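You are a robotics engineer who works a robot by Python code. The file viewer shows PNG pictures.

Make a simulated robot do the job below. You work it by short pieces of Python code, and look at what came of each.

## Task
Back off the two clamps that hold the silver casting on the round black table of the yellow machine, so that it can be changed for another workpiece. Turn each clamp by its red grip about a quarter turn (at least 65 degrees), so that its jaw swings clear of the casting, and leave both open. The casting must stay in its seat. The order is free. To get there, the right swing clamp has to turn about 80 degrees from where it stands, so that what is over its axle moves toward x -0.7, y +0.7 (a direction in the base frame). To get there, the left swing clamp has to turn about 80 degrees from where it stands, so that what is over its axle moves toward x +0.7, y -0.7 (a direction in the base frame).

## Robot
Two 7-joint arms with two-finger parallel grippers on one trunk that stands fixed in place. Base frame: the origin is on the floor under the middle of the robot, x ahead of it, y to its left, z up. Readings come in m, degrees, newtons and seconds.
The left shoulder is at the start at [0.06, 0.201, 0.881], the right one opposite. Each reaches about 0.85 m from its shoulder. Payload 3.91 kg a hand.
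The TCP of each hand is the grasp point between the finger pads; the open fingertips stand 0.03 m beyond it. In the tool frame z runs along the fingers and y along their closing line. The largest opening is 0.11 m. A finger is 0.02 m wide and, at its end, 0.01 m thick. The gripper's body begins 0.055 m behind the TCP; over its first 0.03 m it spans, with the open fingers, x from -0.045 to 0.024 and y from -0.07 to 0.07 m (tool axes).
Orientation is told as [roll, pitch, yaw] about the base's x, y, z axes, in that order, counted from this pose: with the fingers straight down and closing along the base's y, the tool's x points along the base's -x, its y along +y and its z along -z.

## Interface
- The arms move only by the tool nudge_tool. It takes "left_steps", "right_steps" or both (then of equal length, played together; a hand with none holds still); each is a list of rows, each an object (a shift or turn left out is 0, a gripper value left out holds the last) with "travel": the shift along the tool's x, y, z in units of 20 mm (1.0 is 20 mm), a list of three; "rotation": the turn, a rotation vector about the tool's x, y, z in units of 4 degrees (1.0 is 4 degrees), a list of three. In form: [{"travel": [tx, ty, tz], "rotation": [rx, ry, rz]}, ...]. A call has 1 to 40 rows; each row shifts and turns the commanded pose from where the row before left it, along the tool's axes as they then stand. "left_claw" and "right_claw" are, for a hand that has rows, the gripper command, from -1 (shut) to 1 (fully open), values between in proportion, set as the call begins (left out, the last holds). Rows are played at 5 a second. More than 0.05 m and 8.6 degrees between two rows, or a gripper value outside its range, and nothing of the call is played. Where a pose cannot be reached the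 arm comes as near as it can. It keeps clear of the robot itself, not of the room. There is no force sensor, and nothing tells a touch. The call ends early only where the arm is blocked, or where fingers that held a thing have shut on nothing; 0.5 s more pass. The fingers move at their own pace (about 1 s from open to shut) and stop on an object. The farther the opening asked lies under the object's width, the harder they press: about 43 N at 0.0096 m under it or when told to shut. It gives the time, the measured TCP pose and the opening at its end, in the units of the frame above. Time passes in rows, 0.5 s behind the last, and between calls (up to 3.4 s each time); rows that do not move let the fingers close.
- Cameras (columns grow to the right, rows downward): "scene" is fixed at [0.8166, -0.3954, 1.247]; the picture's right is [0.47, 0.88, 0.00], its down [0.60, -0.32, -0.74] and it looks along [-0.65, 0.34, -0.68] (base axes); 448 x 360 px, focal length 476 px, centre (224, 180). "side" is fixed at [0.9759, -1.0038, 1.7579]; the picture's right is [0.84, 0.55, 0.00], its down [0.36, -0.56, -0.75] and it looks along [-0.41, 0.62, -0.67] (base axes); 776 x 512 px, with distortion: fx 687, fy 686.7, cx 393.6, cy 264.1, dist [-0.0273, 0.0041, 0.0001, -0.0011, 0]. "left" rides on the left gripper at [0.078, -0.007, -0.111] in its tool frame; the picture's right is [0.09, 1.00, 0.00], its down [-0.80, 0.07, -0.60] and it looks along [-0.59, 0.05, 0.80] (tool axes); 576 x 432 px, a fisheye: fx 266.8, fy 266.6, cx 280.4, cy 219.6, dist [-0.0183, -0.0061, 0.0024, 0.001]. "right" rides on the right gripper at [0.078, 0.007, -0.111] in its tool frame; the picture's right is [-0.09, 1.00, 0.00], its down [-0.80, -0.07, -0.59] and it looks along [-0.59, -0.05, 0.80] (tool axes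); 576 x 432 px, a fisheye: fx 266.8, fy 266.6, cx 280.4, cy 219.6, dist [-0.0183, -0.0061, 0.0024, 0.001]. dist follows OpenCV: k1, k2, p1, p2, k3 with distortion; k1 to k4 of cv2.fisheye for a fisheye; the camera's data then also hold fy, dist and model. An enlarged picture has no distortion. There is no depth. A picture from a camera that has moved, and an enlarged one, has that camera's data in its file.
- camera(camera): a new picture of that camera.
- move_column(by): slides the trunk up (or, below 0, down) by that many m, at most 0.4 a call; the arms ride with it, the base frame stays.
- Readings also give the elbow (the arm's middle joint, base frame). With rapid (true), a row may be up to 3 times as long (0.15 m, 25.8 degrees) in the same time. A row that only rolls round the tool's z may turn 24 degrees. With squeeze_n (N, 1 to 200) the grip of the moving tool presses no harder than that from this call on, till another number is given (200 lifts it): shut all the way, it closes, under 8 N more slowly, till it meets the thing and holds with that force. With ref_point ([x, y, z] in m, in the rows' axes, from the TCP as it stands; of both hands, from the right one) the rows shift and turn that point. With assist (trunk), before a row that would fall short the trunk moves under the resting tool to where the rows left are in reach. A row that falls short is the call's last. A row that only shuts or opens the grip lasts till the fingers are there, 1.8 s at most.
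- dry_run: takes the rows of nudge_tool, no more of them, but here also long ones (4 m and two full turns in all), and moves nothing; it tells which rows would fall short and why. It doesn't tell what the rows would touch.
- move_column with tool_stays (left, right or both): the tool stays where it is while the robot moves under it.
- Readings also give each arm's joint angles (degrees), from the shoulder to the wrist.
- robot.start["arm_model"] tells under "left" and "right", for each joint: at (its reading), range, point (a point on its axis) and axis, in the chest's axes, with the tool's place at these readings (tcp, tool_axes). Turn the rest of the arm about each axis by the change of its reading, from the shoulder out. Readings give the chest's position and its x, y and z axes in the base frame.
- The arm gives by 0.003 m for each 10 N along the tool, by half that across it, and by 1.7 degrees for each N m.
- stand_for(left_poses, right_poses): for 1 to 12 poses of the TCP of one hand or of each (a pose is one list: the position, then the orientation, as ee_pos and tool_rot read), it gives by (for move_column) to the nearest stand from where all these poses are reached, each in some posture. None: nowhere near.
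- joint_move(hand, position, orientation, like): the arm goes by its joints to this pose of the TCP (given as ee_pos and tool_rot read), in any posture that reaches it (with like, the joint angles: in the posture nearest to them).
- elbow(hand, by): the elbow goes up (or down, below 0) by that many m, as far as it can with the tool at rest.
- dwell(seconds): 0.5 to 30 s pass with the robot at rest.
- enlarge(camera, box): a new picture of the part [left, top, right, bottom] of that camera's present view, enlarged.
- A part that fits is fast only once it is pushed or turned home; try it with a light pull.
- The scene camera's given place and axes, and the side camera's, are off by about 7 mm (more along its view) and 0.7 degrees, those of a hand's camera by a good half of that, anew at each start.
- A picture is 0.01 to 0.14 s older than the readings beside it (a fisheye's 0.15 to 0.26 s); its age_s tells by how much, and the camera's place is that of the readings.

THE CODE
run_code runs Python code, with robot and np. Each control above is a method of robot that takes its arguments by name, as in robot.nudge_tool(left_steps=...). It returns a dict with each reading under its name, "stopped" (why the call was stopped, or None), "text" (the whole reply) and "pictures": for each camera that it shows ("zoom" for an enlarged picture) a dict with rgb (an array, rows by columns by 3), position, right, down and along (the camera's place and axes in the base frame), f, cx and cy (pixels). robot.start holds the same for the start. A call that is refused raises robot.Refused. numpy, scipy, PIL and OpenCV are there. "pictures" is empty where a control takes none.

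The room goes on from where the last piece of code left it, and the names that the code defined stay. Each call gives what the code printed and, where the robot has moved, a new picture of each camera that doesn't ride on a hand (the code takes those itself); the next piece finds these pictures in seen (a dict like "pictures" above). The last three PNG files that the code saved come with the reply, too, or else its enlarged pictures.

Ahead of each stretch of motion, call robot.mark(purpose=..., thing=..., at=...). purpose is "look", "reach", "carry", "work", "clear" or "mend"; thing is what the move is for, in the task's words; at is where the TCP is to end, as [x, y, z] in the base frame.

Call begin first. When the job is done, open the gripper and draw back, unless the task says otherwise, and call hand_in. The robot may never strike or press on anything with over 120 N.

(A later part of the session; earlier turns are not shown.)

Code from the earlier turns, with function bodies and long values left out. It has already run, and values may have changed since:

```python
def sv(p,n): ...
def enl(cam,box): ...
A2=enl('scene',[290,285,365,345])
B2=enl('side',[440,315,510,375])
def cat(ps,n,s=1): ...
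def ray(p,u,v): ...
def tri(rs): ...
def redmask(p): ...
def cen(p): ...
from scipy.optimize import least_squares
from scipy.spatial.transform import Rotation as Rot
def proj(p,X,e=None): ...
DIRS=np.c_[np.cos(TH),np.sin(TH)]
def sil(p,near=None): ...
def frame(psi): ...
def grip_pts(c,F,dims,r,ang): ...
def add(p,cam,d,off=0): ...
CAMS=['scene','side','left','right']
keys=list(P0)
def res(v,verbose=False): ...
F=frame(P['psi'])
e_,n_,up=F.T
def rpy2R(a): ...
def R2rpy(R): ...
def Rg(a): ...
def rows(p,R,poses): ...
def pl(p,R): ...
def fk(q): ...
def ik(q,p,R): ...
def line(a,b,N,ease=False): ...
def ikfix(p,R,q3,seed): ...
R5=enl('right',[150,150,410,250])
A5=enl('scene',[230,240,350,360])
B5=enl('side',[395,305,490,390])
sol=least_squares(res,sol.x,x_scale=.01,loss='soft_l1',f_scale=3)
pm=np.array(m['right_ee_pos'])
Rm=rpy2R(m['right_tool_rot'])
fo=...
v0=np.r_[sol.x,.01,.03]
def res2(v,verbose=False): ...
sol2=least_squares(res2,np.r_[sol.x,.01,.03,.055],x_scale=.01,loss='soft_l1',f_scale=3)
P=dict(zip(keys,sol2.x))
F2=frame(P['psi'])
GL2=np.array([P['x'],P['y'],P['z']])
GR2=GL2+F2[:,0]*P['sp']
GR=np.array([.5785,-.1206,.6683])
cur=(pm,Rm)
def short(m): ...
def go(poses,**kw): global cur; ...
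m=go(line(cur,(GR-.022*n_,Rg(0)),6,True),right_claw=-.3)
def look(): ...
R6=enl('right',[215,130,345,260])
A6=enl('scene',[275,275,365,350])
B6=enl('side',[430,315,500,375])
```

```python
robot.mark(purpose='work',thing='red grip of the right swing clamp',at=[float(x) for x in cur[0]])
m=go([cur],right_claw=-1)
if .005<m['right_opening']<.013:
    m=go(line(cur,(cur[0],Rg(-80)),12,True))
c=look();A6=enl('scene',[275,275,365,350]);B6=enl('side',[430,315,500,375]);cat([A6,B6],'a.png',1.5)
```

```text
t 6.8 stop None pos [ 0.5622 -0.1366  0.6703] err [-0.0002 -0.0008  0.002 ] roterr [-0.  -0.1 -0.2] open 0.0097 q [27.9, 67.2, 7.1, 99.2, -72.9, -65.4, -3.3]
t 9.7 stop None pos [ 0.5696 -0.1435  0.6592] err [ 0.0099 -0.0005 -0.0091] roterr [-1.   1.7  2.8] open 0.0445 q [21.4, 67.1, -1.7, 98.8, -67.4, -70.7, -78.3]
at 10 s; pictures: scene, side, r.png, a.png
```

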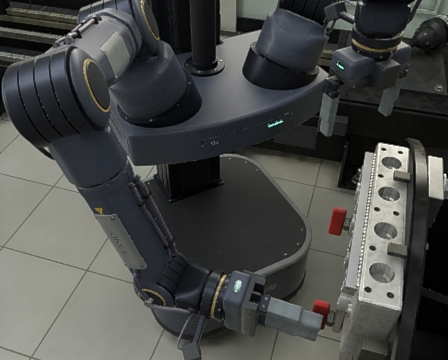

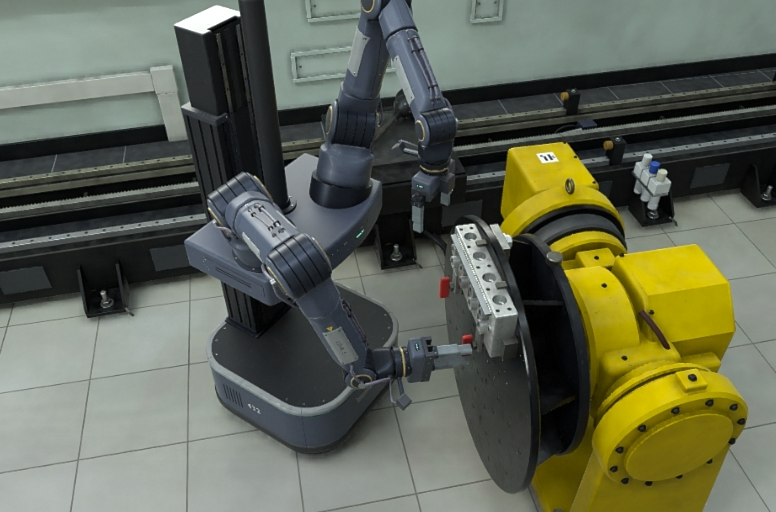

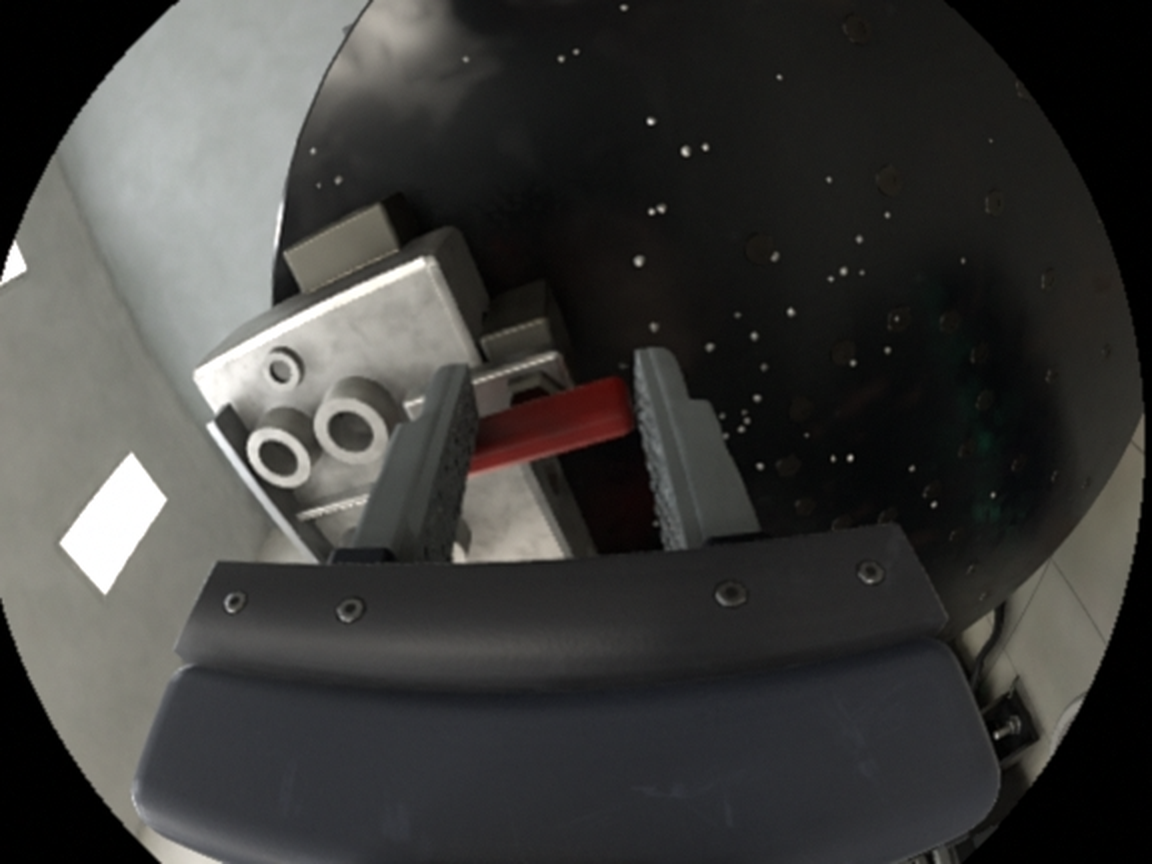

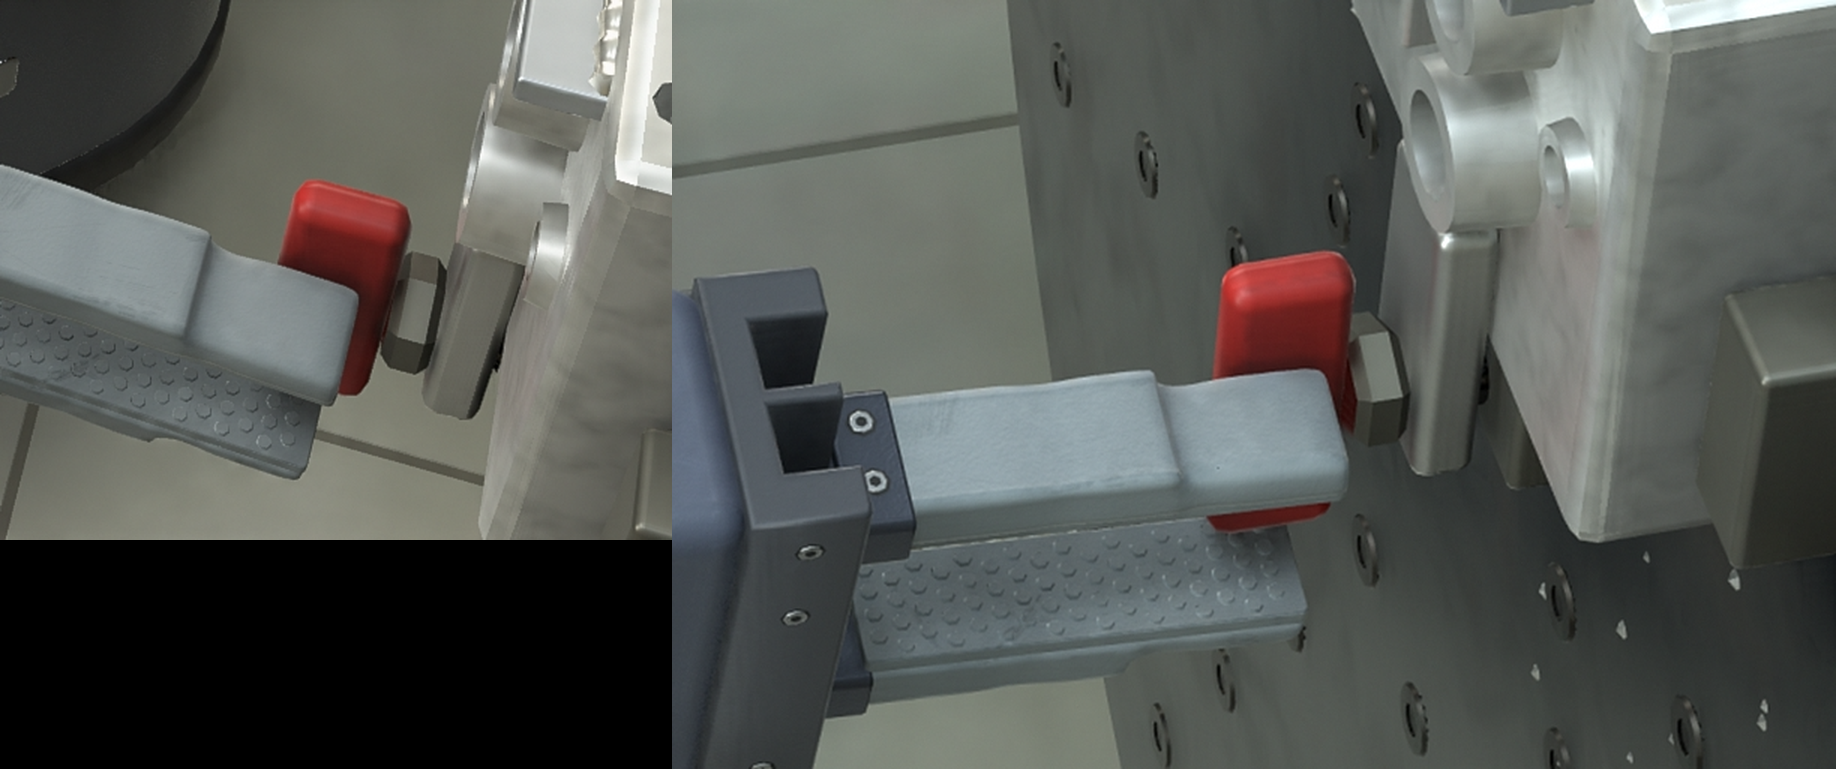

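```python
print(m['text'])
A2b=enl('scene',[290,285,365,345]);B2b=enl('side',[440,315,510,375])
print((sil(A2b)-sil(A2)).round(1))
R7=enl('right',[190,130,340,270])
cat([A2,A2b],'a.png',2);cat([B2,B2b],'b.png',1);cat([R7],'r.png',2)
```

```text
clock: 9.7
left_ee_pos: [0.3667, 0.0856, 0.8176]
left_tool_rot: [0.1, 0.2, 0.1]
left_opening: 0.1104
left_joint angles: [-45.9, 22.0, -22.3, 113.9, -12.4, 54.6, 32.4]
left_elbow: [0.1463, 0.2221, 1.2077]
right_ee_pos: [0.5696, -0.1435, 0.6592]
right_tool_rot: [-88.6, -12.8, 133.2]
right_opening: 0.0445
right_joint angles: [21.4, 67.1, -1.7, 98.8, -67.4, -70.7, -78.3]
right_elbow: [0.3489, -0.353, 0.9659]
right joints allow a turn about the tool's z of: [260.0, -130.0]
trunk travel left (down, up): [-0.325, 0.265]
chest position: [0.0043, -0.0026, 0.8783]
chest axes: [[1.0, -0.0004, -0.0049], [0.0004, 1.0, 0.0018], [0.0049, -0.0018, 1.0]]
[ -1.   -0.5  -0.9  -0.7  -0.2  -0.1  -0.4  -0.3  -0.2   1.    0.1  -4.1 -14.1 -24.5 -34.8 -44.1 -44.1 -30.9 -18.   -4.8   0.6   0.5   0.2   0.    0.    0.
  -0.5  -1.   -0.8  -0.7  -0.9  -0.8  -0.8  -0.9  -0.9  -0.6]
at 12 s; pictures: a.png, b.png, r.png
```

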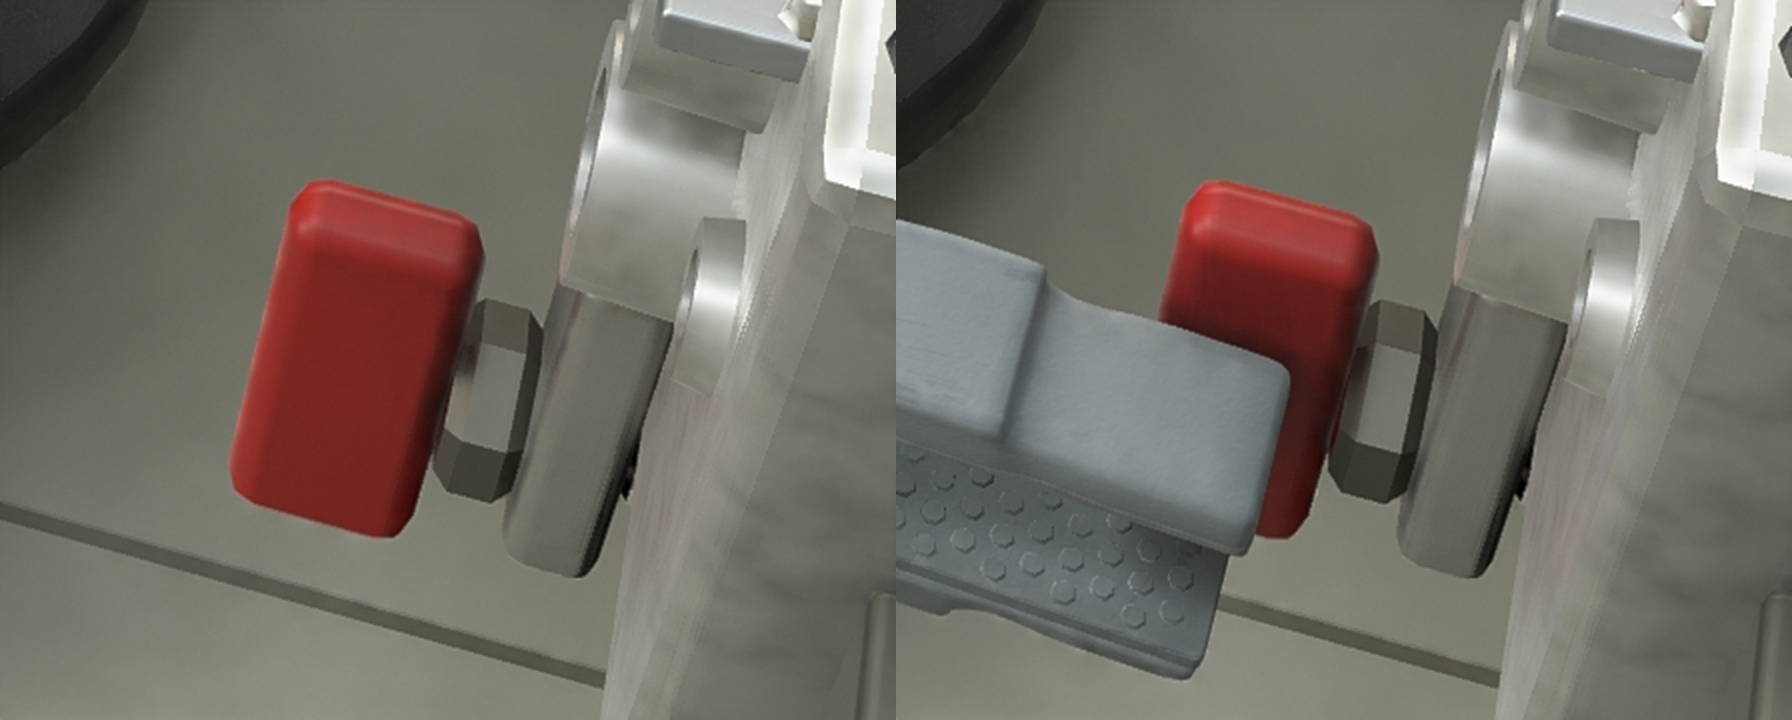

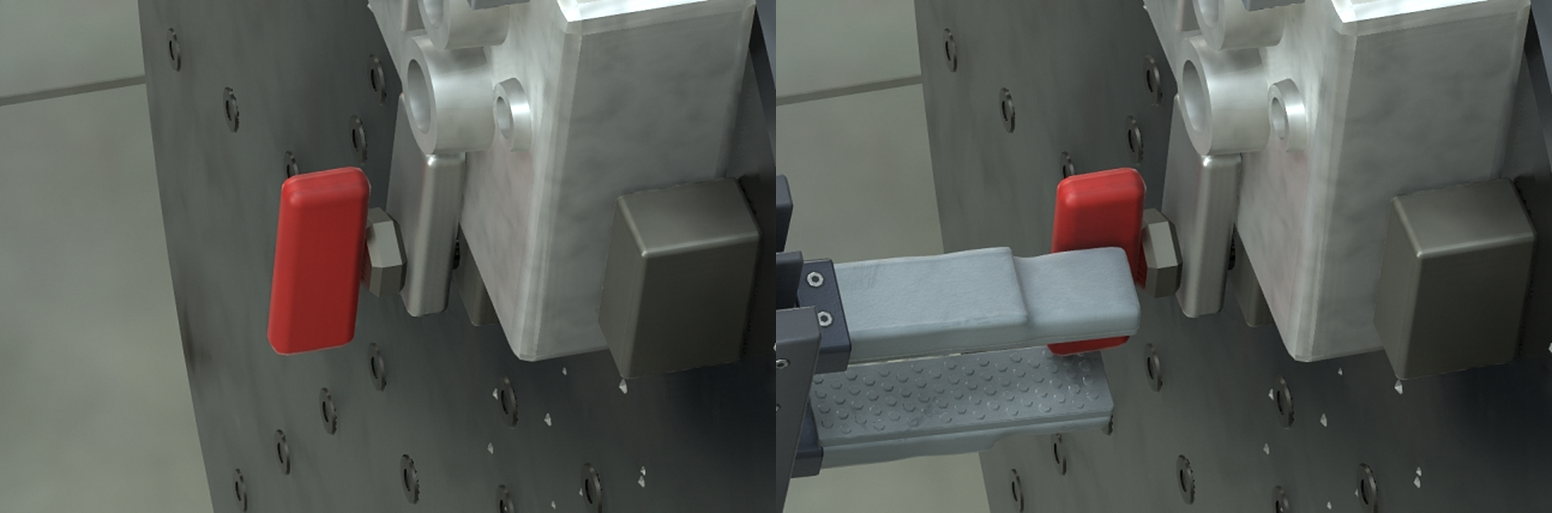

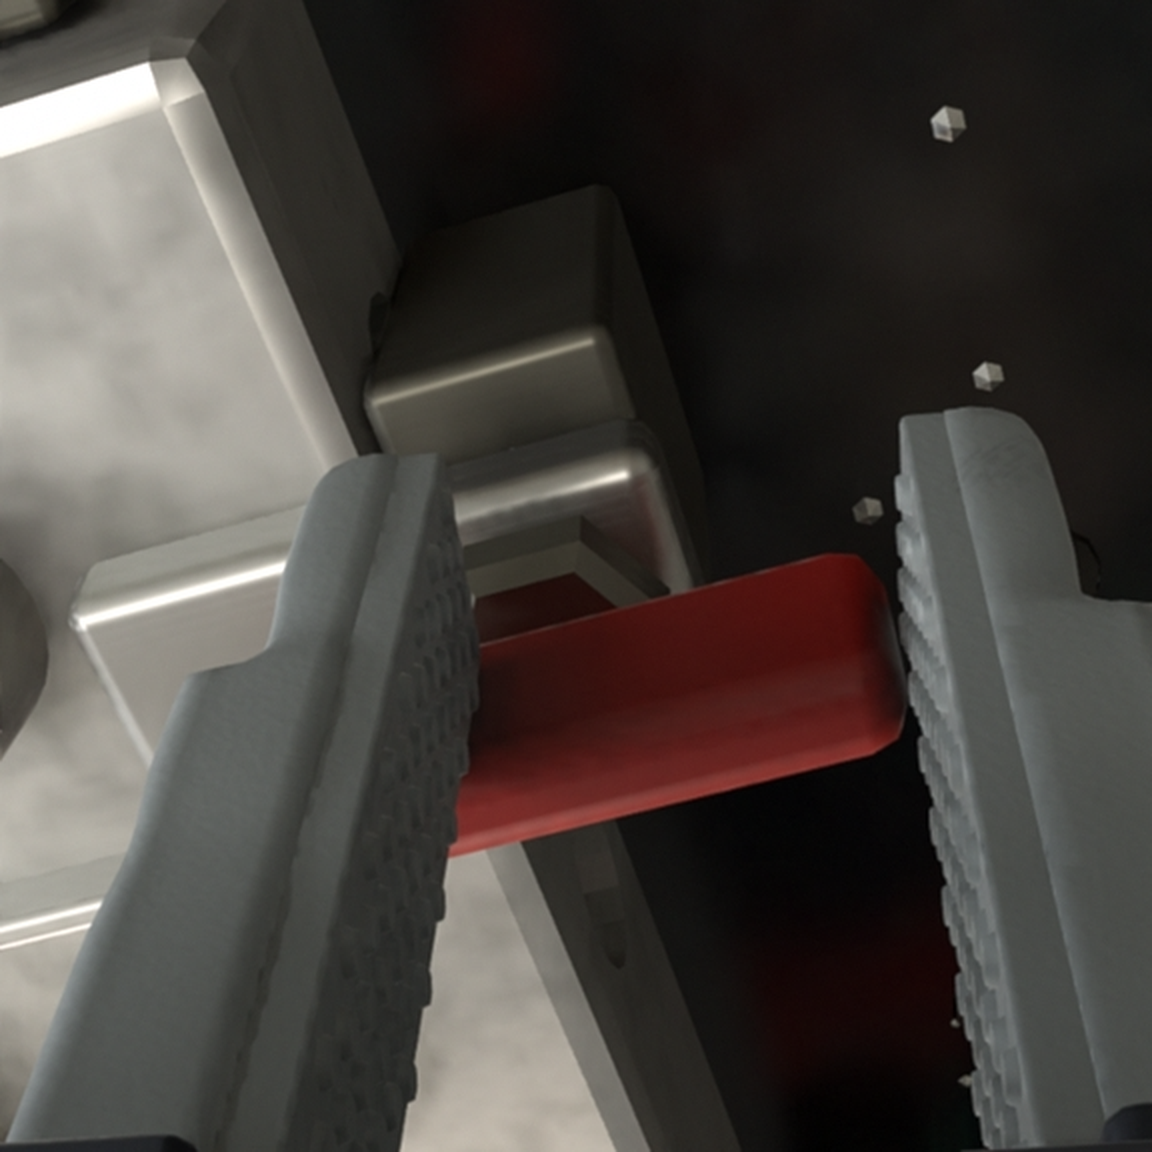

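```python
gR=GR-.022*n_
off=gR+.011*e_-.009*up
robot.mark(purpose='mend',thing='red grip of the swing clamp on my right',at=[float(x) for x in off])
m=go([(gR+.008*e_-.007*up,Rg(-77)),(off,Rg(-72)),(off,Rg(-66))],right_claw=.4)
c=look()
```

```text
t 13.6 stop None pos [ 0.5723 -0.144   0.6588] err [ 0.0012  0.0011 -0.0005] roterr [-0.1  0.2 -0.2] open 0.0777 q [22.8, 68.4, -0.6, 96.1, -70.4, -70.6, -65.5]
at 14 s; pictures: scene, side, r.png
```

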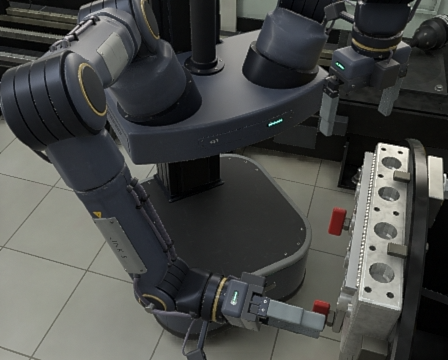

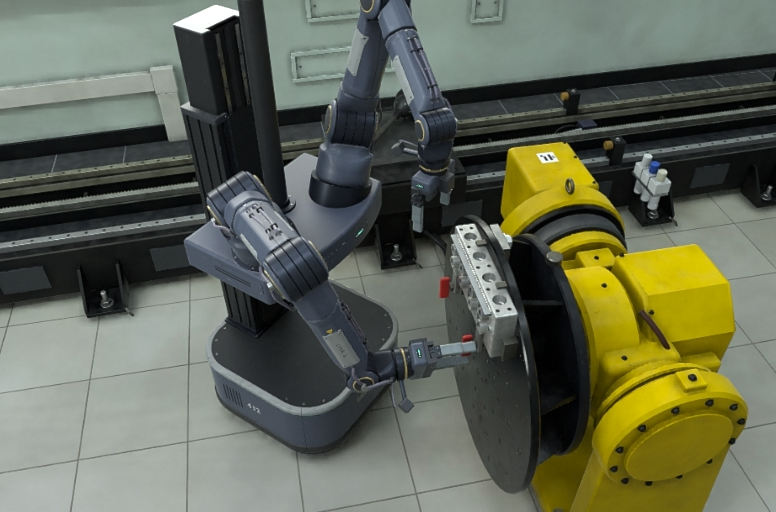

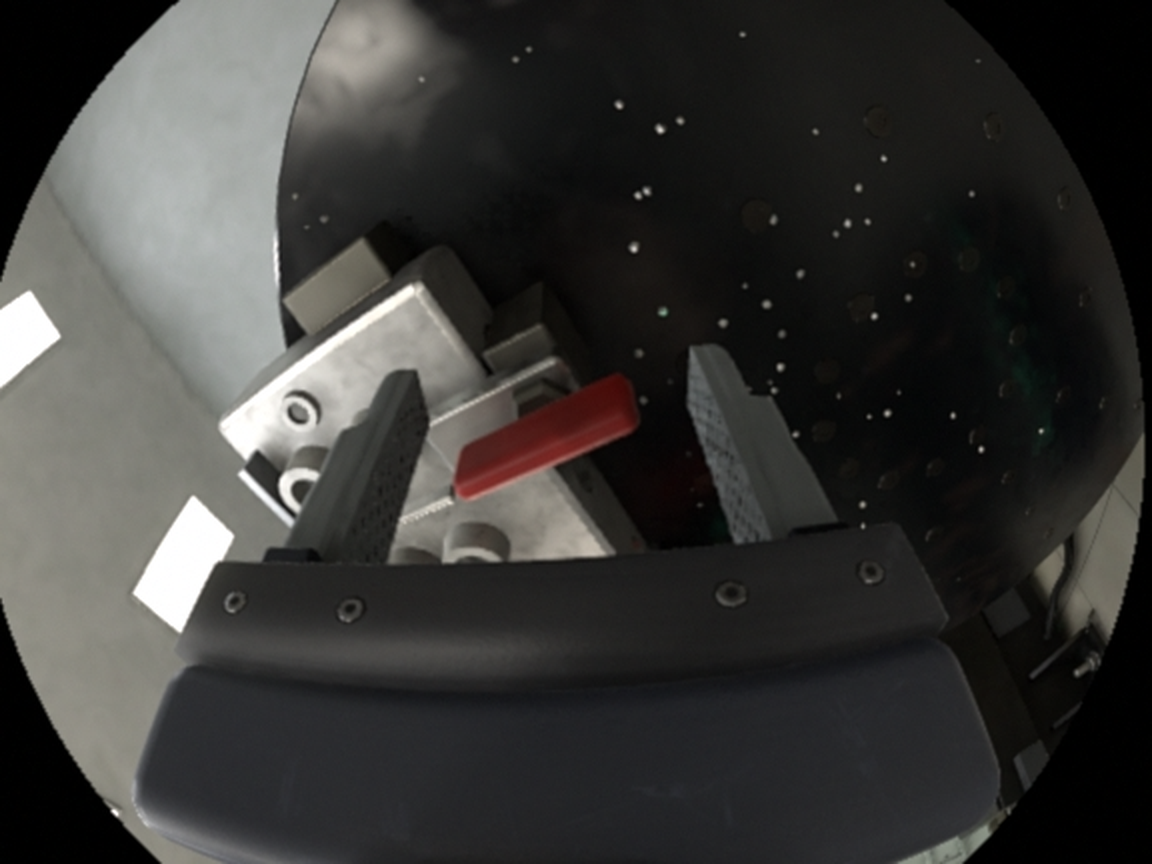

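```python
robot.mark(purpose='mend',thing='red grip of the swing clamp on my right',at=[float(x) for x in gR])
m=go(line(cur,(gR,Rg(0)),9))
robot.mark(purpose='work',thing='red grip of the swing clamp on my right',at=[float(x) for x in gR])
m=go([cur],right_claw=-1)
if .005<m['right_opening']<.013:
    m=go(line(cur,(cur[0],Rg(12)),3))
c=look();A6=enl('scene',[275,275,365,350]);B6=enl('side',[430,315,500,375]);cat([A6,B6],'a.png',1.5)
```

```text
t 15.9 stop None pos [ 0.5639 -0.137   0.6684] err [0.0013 0.0001 0.0001] roterr [ 0.2 -0.  -0.3] open 0.0777 q [27.9, 67.2, 7.1, 99.3, -72.6, -65.4, -3.7]
t 17.0 stop None pos [ 0.5641 -0.1371  0.6679] err [ 0.0015  0.0002 -0.0004] roterr [-0.  -0.2 -0.1] open 0.0098 q [28.0, 67.3, 7.1, 99.1, -73.0, -65.5, -3.3]
t 18.1 stop None pos [ 0.5641 -0.1372  0.6681] err [ 0.0016  0.0001 -0.0002] roterr [ 0.1  0.1 -2. ] open 0.0125 q [28.7, 67.3, 8.1, 99.1, -73.6, -64.4, 6.8]
at 18 s; pictures: scene, side, r.png, a.png
```

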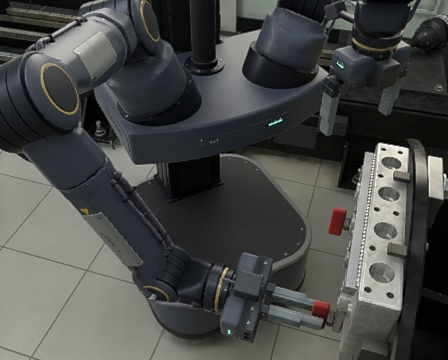

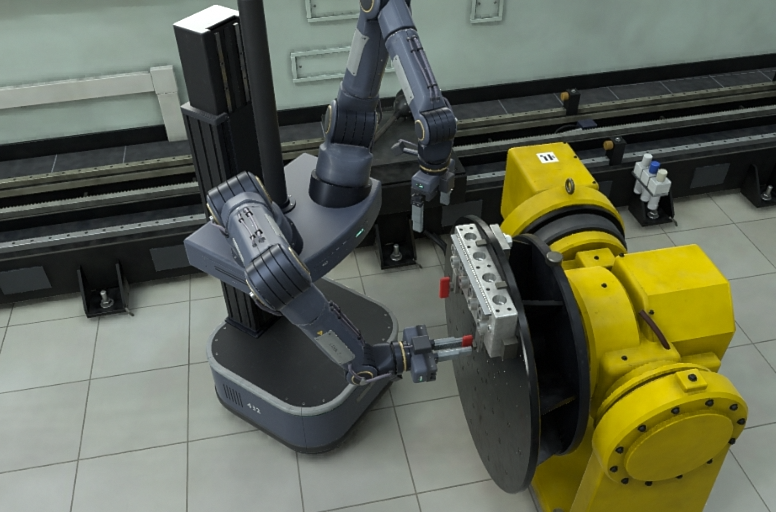

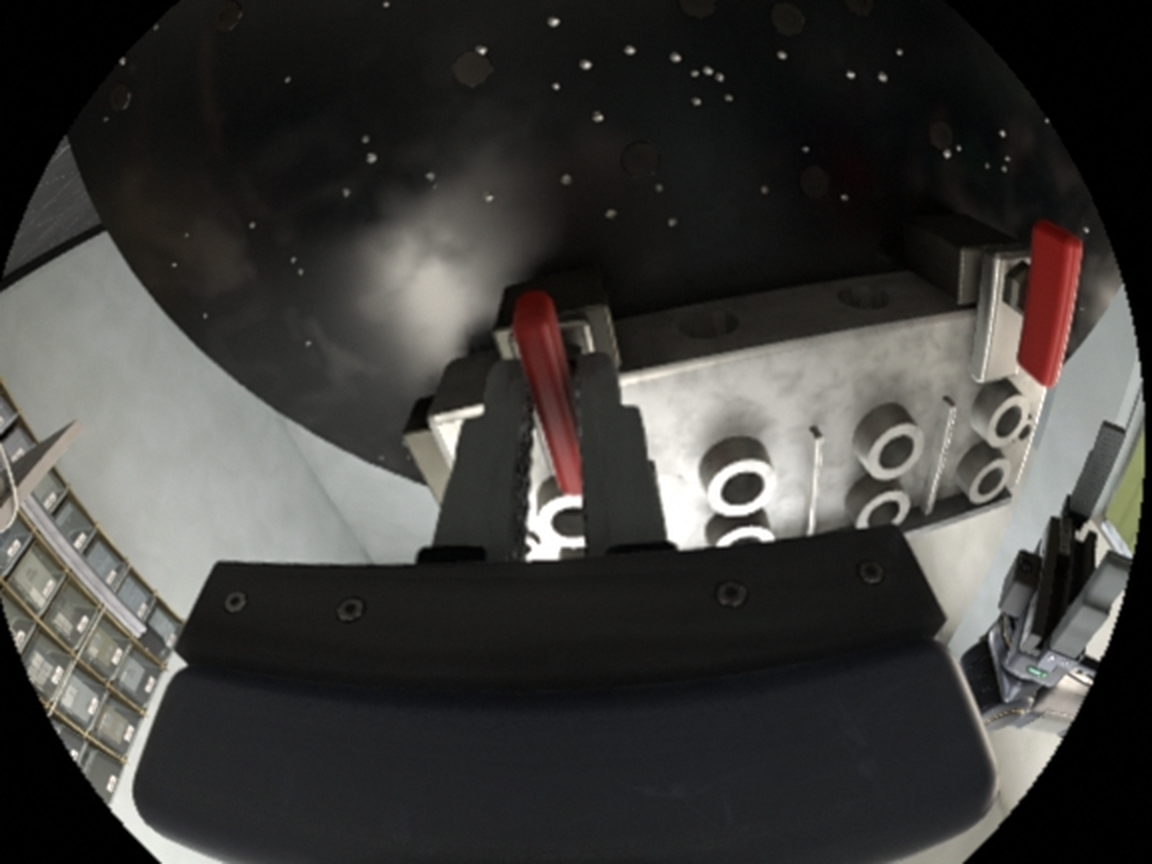

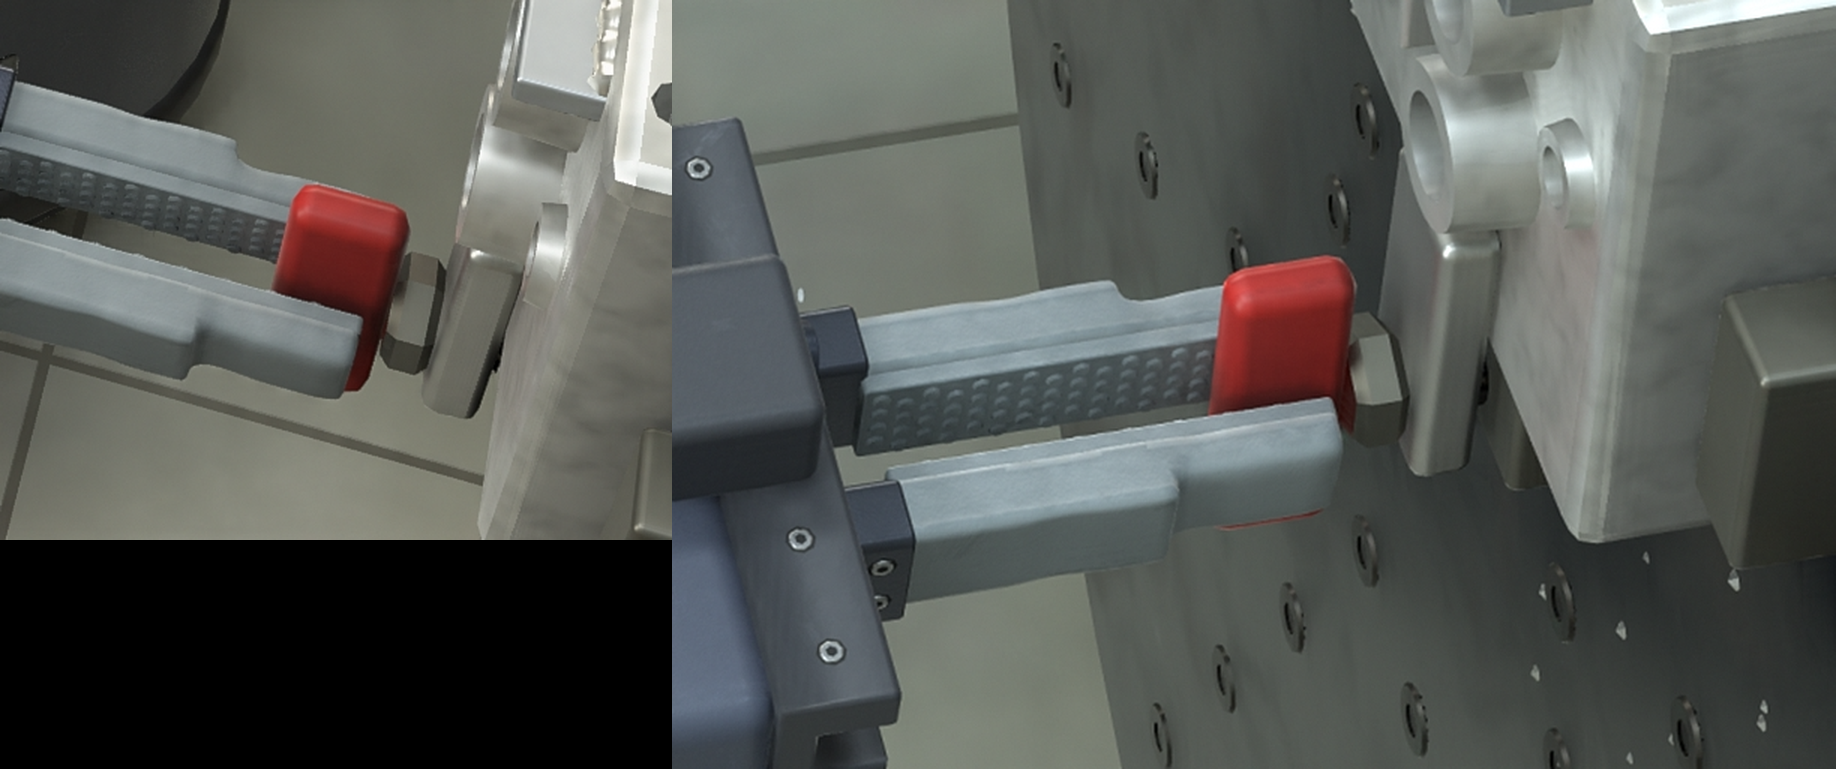

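```python
A6b=enl('scene',[275,275,365,350]);B6b=enl('side',[430,315,500,375])
E={c:np.array([P[f'{c}{j}'] for j in range(6)]) for c in CAMS}
def ang_top(p,cam,i,sel=range(24,31),rngs=(-15,15)):
    h=sil(p);best=[]
    for a in np.arange(rngs[0],rngs[1],.1):
        X=grip_pts([GL2,GR2][i],F2,[P['t'],P['d'],P['l']],P['r'],np.radians(a))
        r_=((proj(p,X,E[cam])@DIRS.T).max(0)-h)[list(sel)];best.append((np.sqrt((r_**2).mean()),a))
    return np.round(min(best),2)
A2c=enl('scene',[290,285,365,345]);B2c=enl('side',[440,315,510,375])
for nm,p,cam in(('A2',A2,'scene'),('A2b',A2b,'scene'),('A6',A6,'scene'),('A6b',A6b,'scene'),('A2c',A2c,'scene'),('B2',B2,'side'),('B2b',B2b,'side'),('B6',B6,'side'),('B6b',B6b,'side'),('B2c',B2c,'side')):print(nm,ang_top(p,cam,1))
rr=robot.camera(camera='right');print(rr['text'])
R7=enl('right',[215,130,345,260]);cat([R7],'r.png',2);cat([A2,A2c],'a.png',2)
Bz=enl('side',[462,328,492,360]);cat([Bz],'b.png',2)
for q3 in(-3,-2,-1):print(ikfix(gR,Rg(-80),q3,np.array([21.4, 67.1, -1.7, 98.8, -67.4, -70.7, -78.3]))[0])
print(ikfix(gR,Rg(12),8.1,np.array([28.7, 67.3, 8.1, 99.1, -73.6, -64.4, 6.8]))[0]);print(ikfix(gR,Rg(0),7.1,np.array([28.7, 67.3, 8.1, 99.1, -73.6, -64.4, 6.8]))[0])
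```

```text
A2 [0.29 0.6 ]
A2b [0.47 0.9 ]
A6 [0.22 3.2 ]
A6b [0.23 3.2 ]
A2c [0.32 3.1 ]
B2 [ 0.57 -0.1 ]
B2b [0.99 0.5 ]
B6 [0.74 2.8 ]
B6b [0.74 2.8 ]
B2c [0.84 2.7 ]
taken
[ 19.9775  67.4189  -3.      98.5421 -67.8927 -72.7775 -79.9745]
[ 20.7724  67.3869  -2.      98.5422 -68.4222 -72.0386 -80.2852]
[ 21.5675  67.3678  -1.      98.5422 -68.9494 -71.2975 -80.5898]
[ 28.799   67.7968   8.1     98.5361 -73.6955 -64.4259   8.8968]
[ 28.0065  67.6976   7.1     98.5353 -73.1757 -65.1939  -2.8485]
at 18 s; pictures: r.png, a.png, b.png
```

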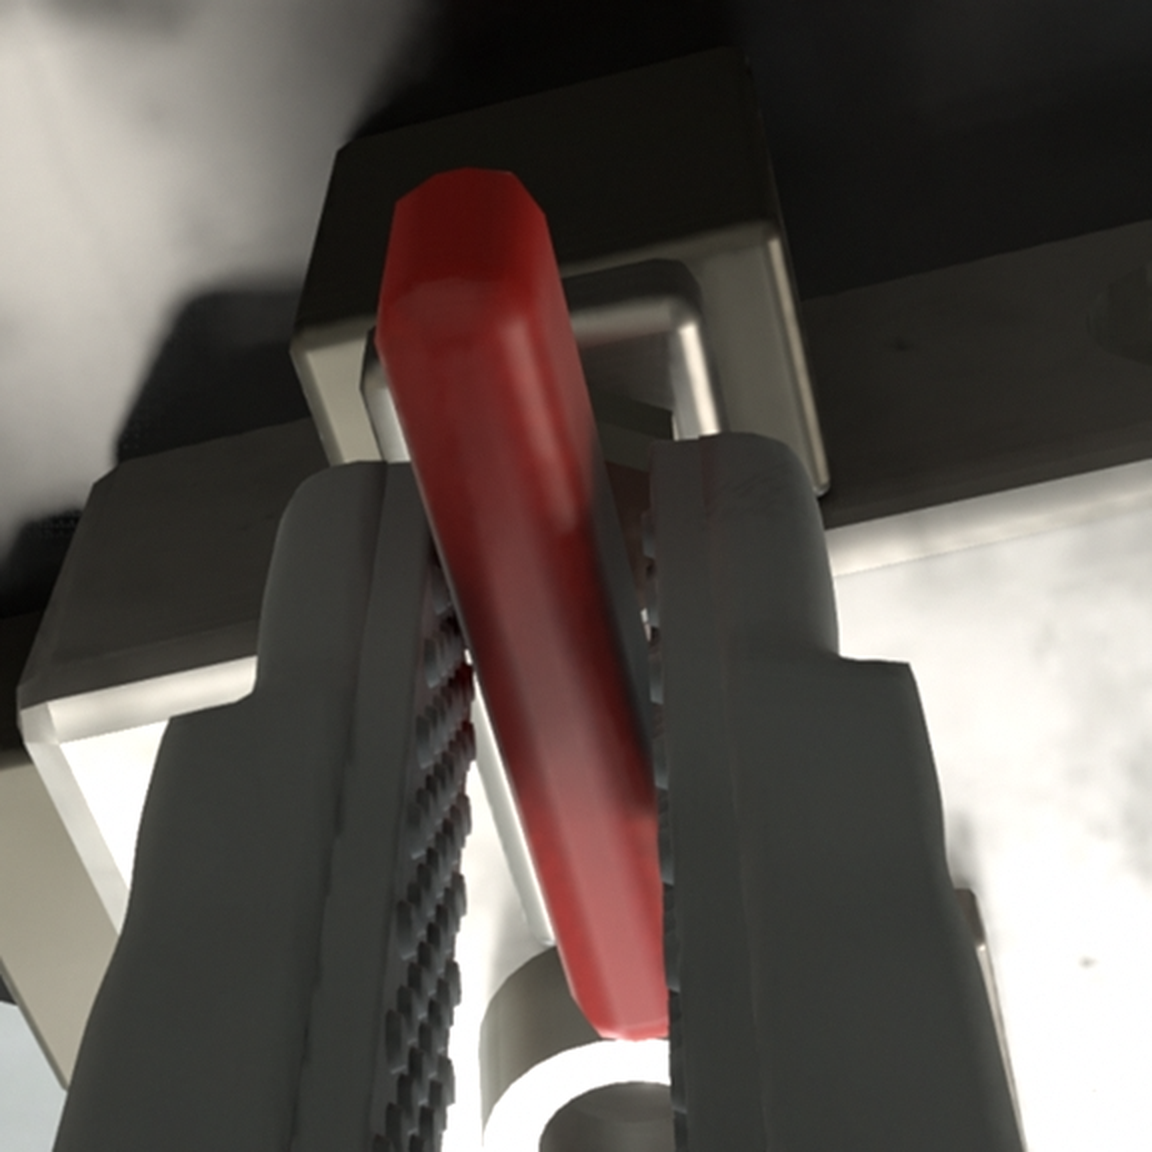

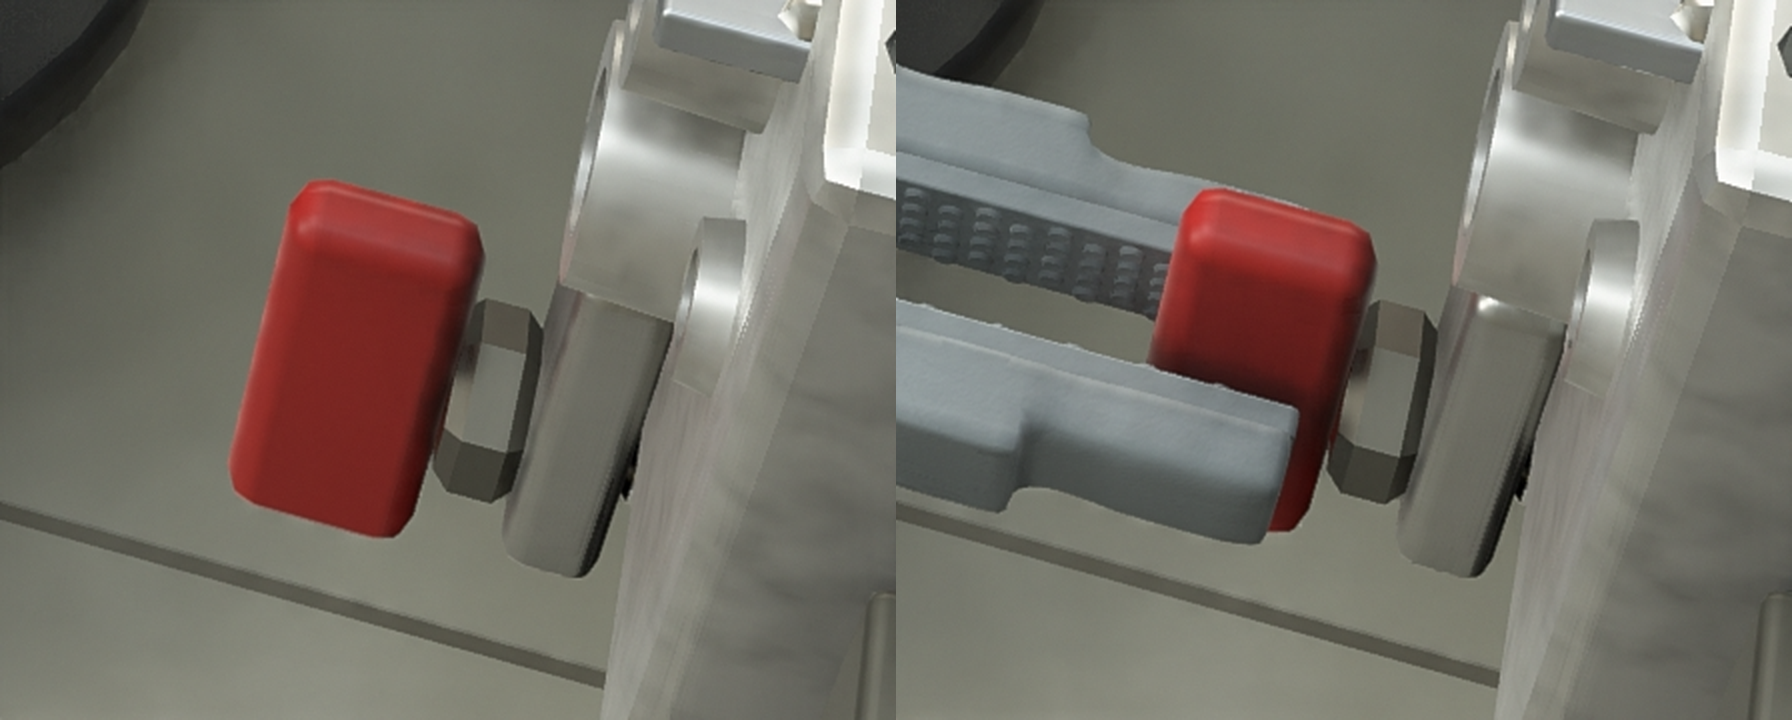

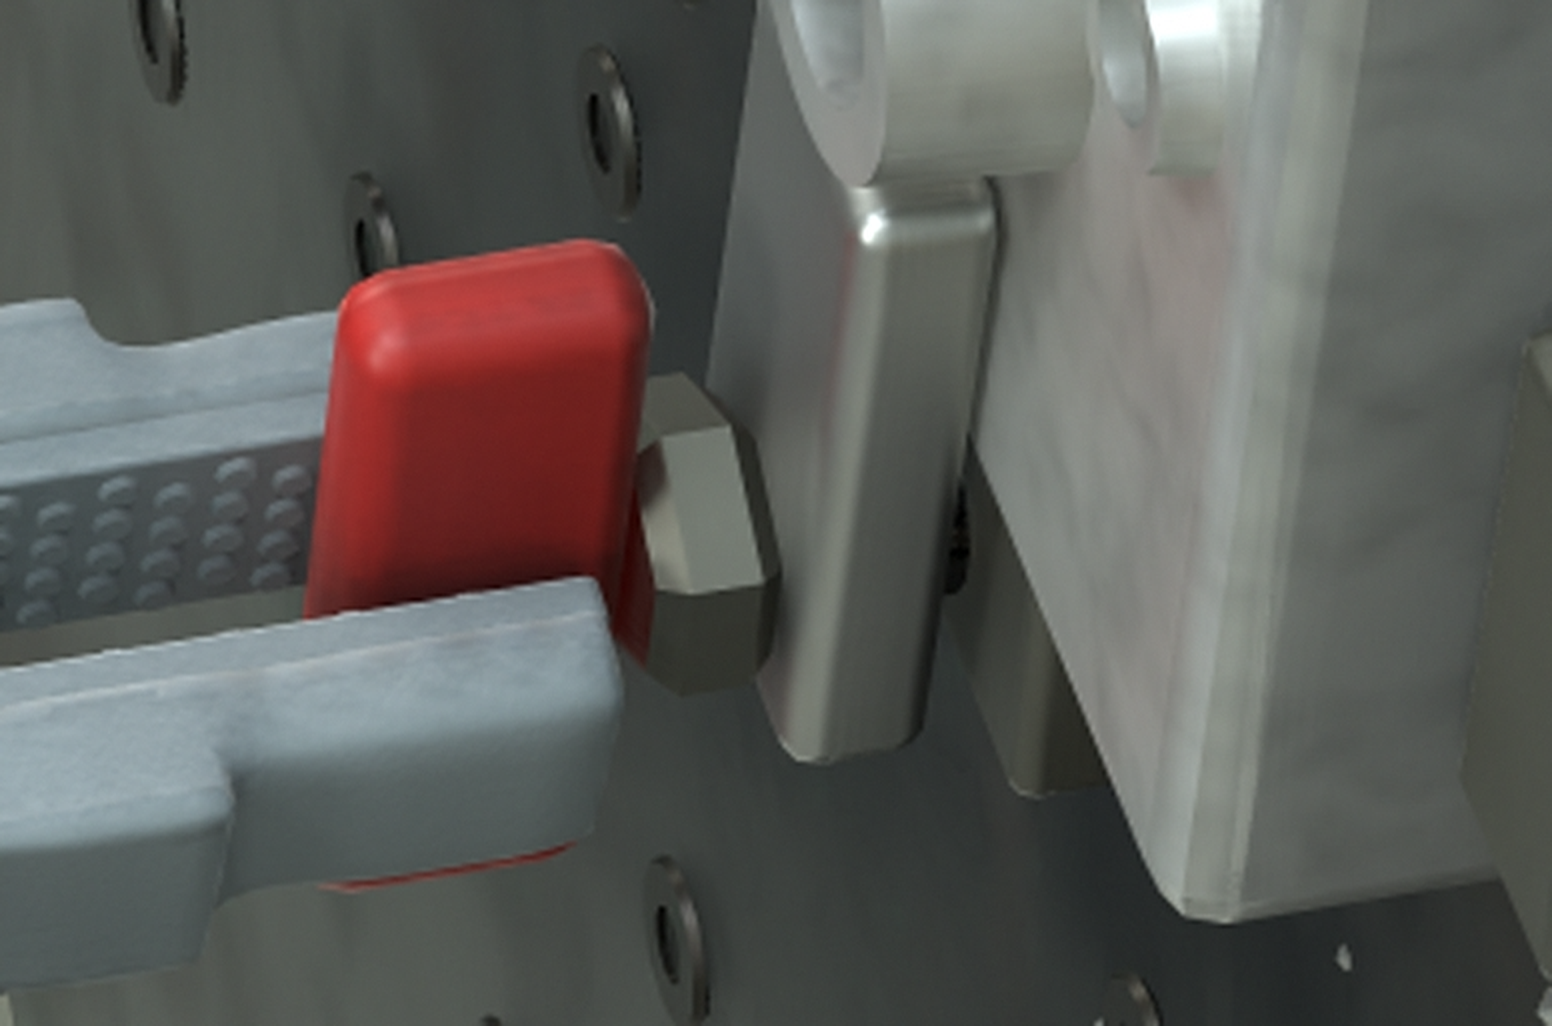

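```python
def dif(a,b):
    d=np.clip(128+3*(b['rgb'].astype(float)-a['rgb'].astype(float)),0,255).astype(np.uint8);return dict(rgb=d)
cat([dif(A2,A2b),dif(A2,A2c)],'a.png',2);cat([dif(B2,B2b),dif(B2,B2c)],'b.png',1.2)
def edge(p,x0,x1,y0,y1):
    a=p['rgb'].astype(float)[y0:y1,x0:x1];r=(a[...,0]-a[...,1])/(a[...,0]+a[...,1])
    r=np.clip((r-r[:2].mean())/(0.4-r[:2].mean()),0,1);return round(float(y1-r.sum(0).mean()),2)
print([edge(p,180,215,85,112) for p in(A2,A2b,A2c)],[edge(p,305,345,160,182) for p in(B2,B2b,B2c)])
print(m['text'])
```

```text
[98.33, 98.78, 102.94] [170.57, 171.02, 174.23]
clock: 18.1
left_ee_pos: [0.3667, 0.0857, 0.8182]
left_tool_rot: [0.1, 0.1, 0.1]
left_opening: 0.1104
left_joint angles: [-45.7, 22.4, -22.3, 113.6, -12.2, 54.5, 32.2]
left_elbow: [0.1528, 0.2213, 1.2061]
right_ee_pos: [0.5641, -0.1372, 0.6681]
right_tool_rot: [89.4, -80.0, -44.5]
right_opening: 0.0125
right_joint angles: [28.7, 67.3, 8.1, 99.1, -73.6, -64.4, 6.8]
right_elbow: [0.3295, -0.3901, 0.9533]
right joints allow a turn about the tool's z of: [160.0, -220.0]
trunk travel left (down, up): [-0.325, 0.265]
chest position: [0.0017, -0.0001, 0.8798]
chest axes: [[1.0, 0.0, -0.0018], [0.0, 1.0, 0.0005], [0.0018, -0.0005, 1.0]]
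at 18 s; pictures: a.png, b.png
```

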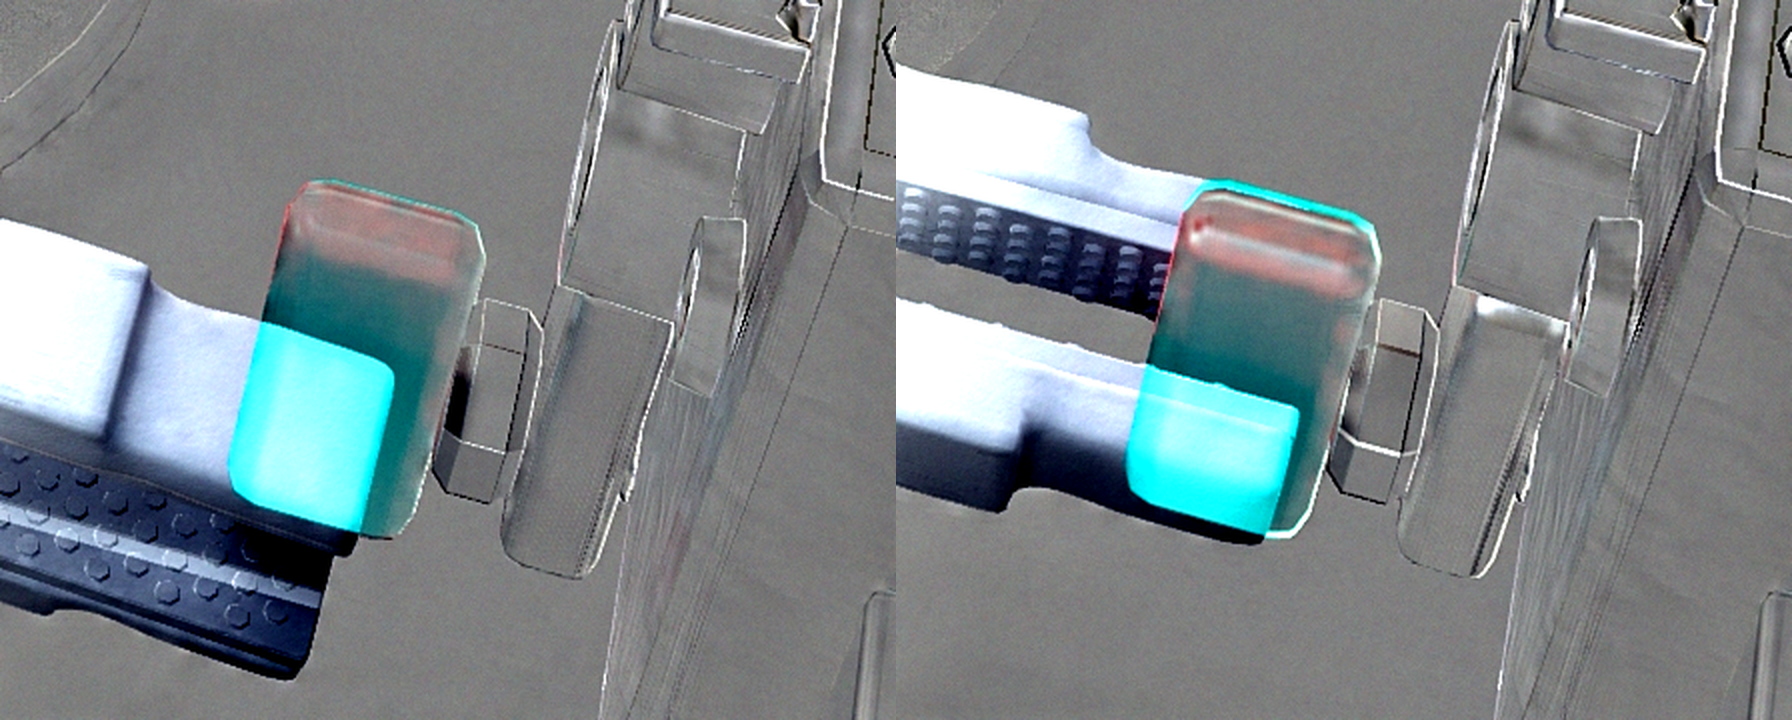

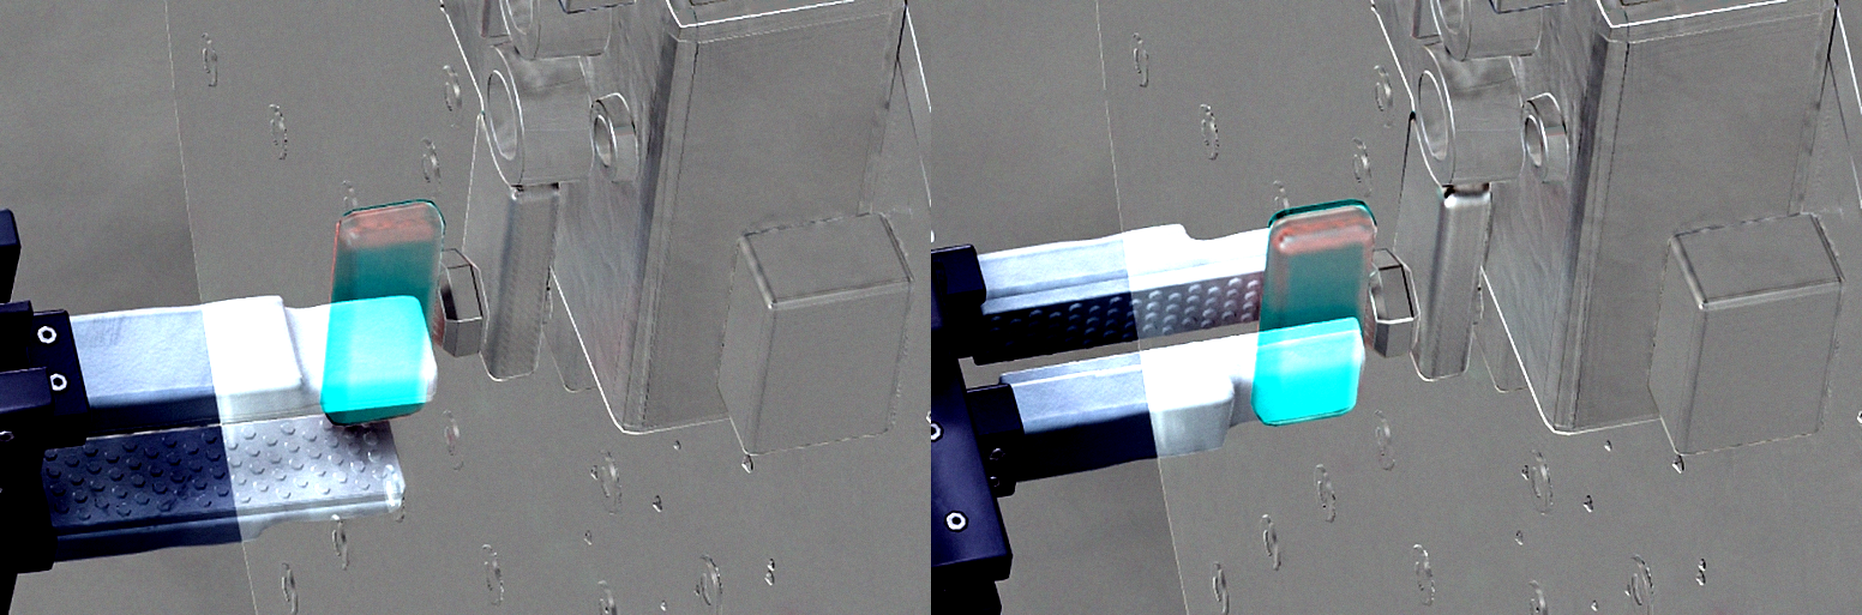

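```python
robot.mark(purpose='work',thing='red grip of the swing clamp on my right',at=[float(x) for x in gR])
m=go(line(cur,(cur[0],Rg(24)),3))
A2d=enl('scene',[290,285,365,345]);B2d=enl('side',[440,315,510,375])
print(ang_top(A2d,'scene',1,rngs=(-5,30)),ang_top(B2d,'side',1,rngs=(-5,30)))
c=look();cat([A2d,B2d],'a.png',1.5)
```

```text
t 18.9 stop None pos [ 0.5625 -0.1374  0.6684] err [ 0.0006 -0.0012  0.0001] roterr [-0.1  0.2 -1.4] open 0.0099 q [29.7, 67.4, 9.2, 99.2, -74.3, -63.5, 18.9]
[ 1.41 23.  ] [ 0.96 23.5 ]
at 19 s; pictures: scene, side, r.png, a.png
```

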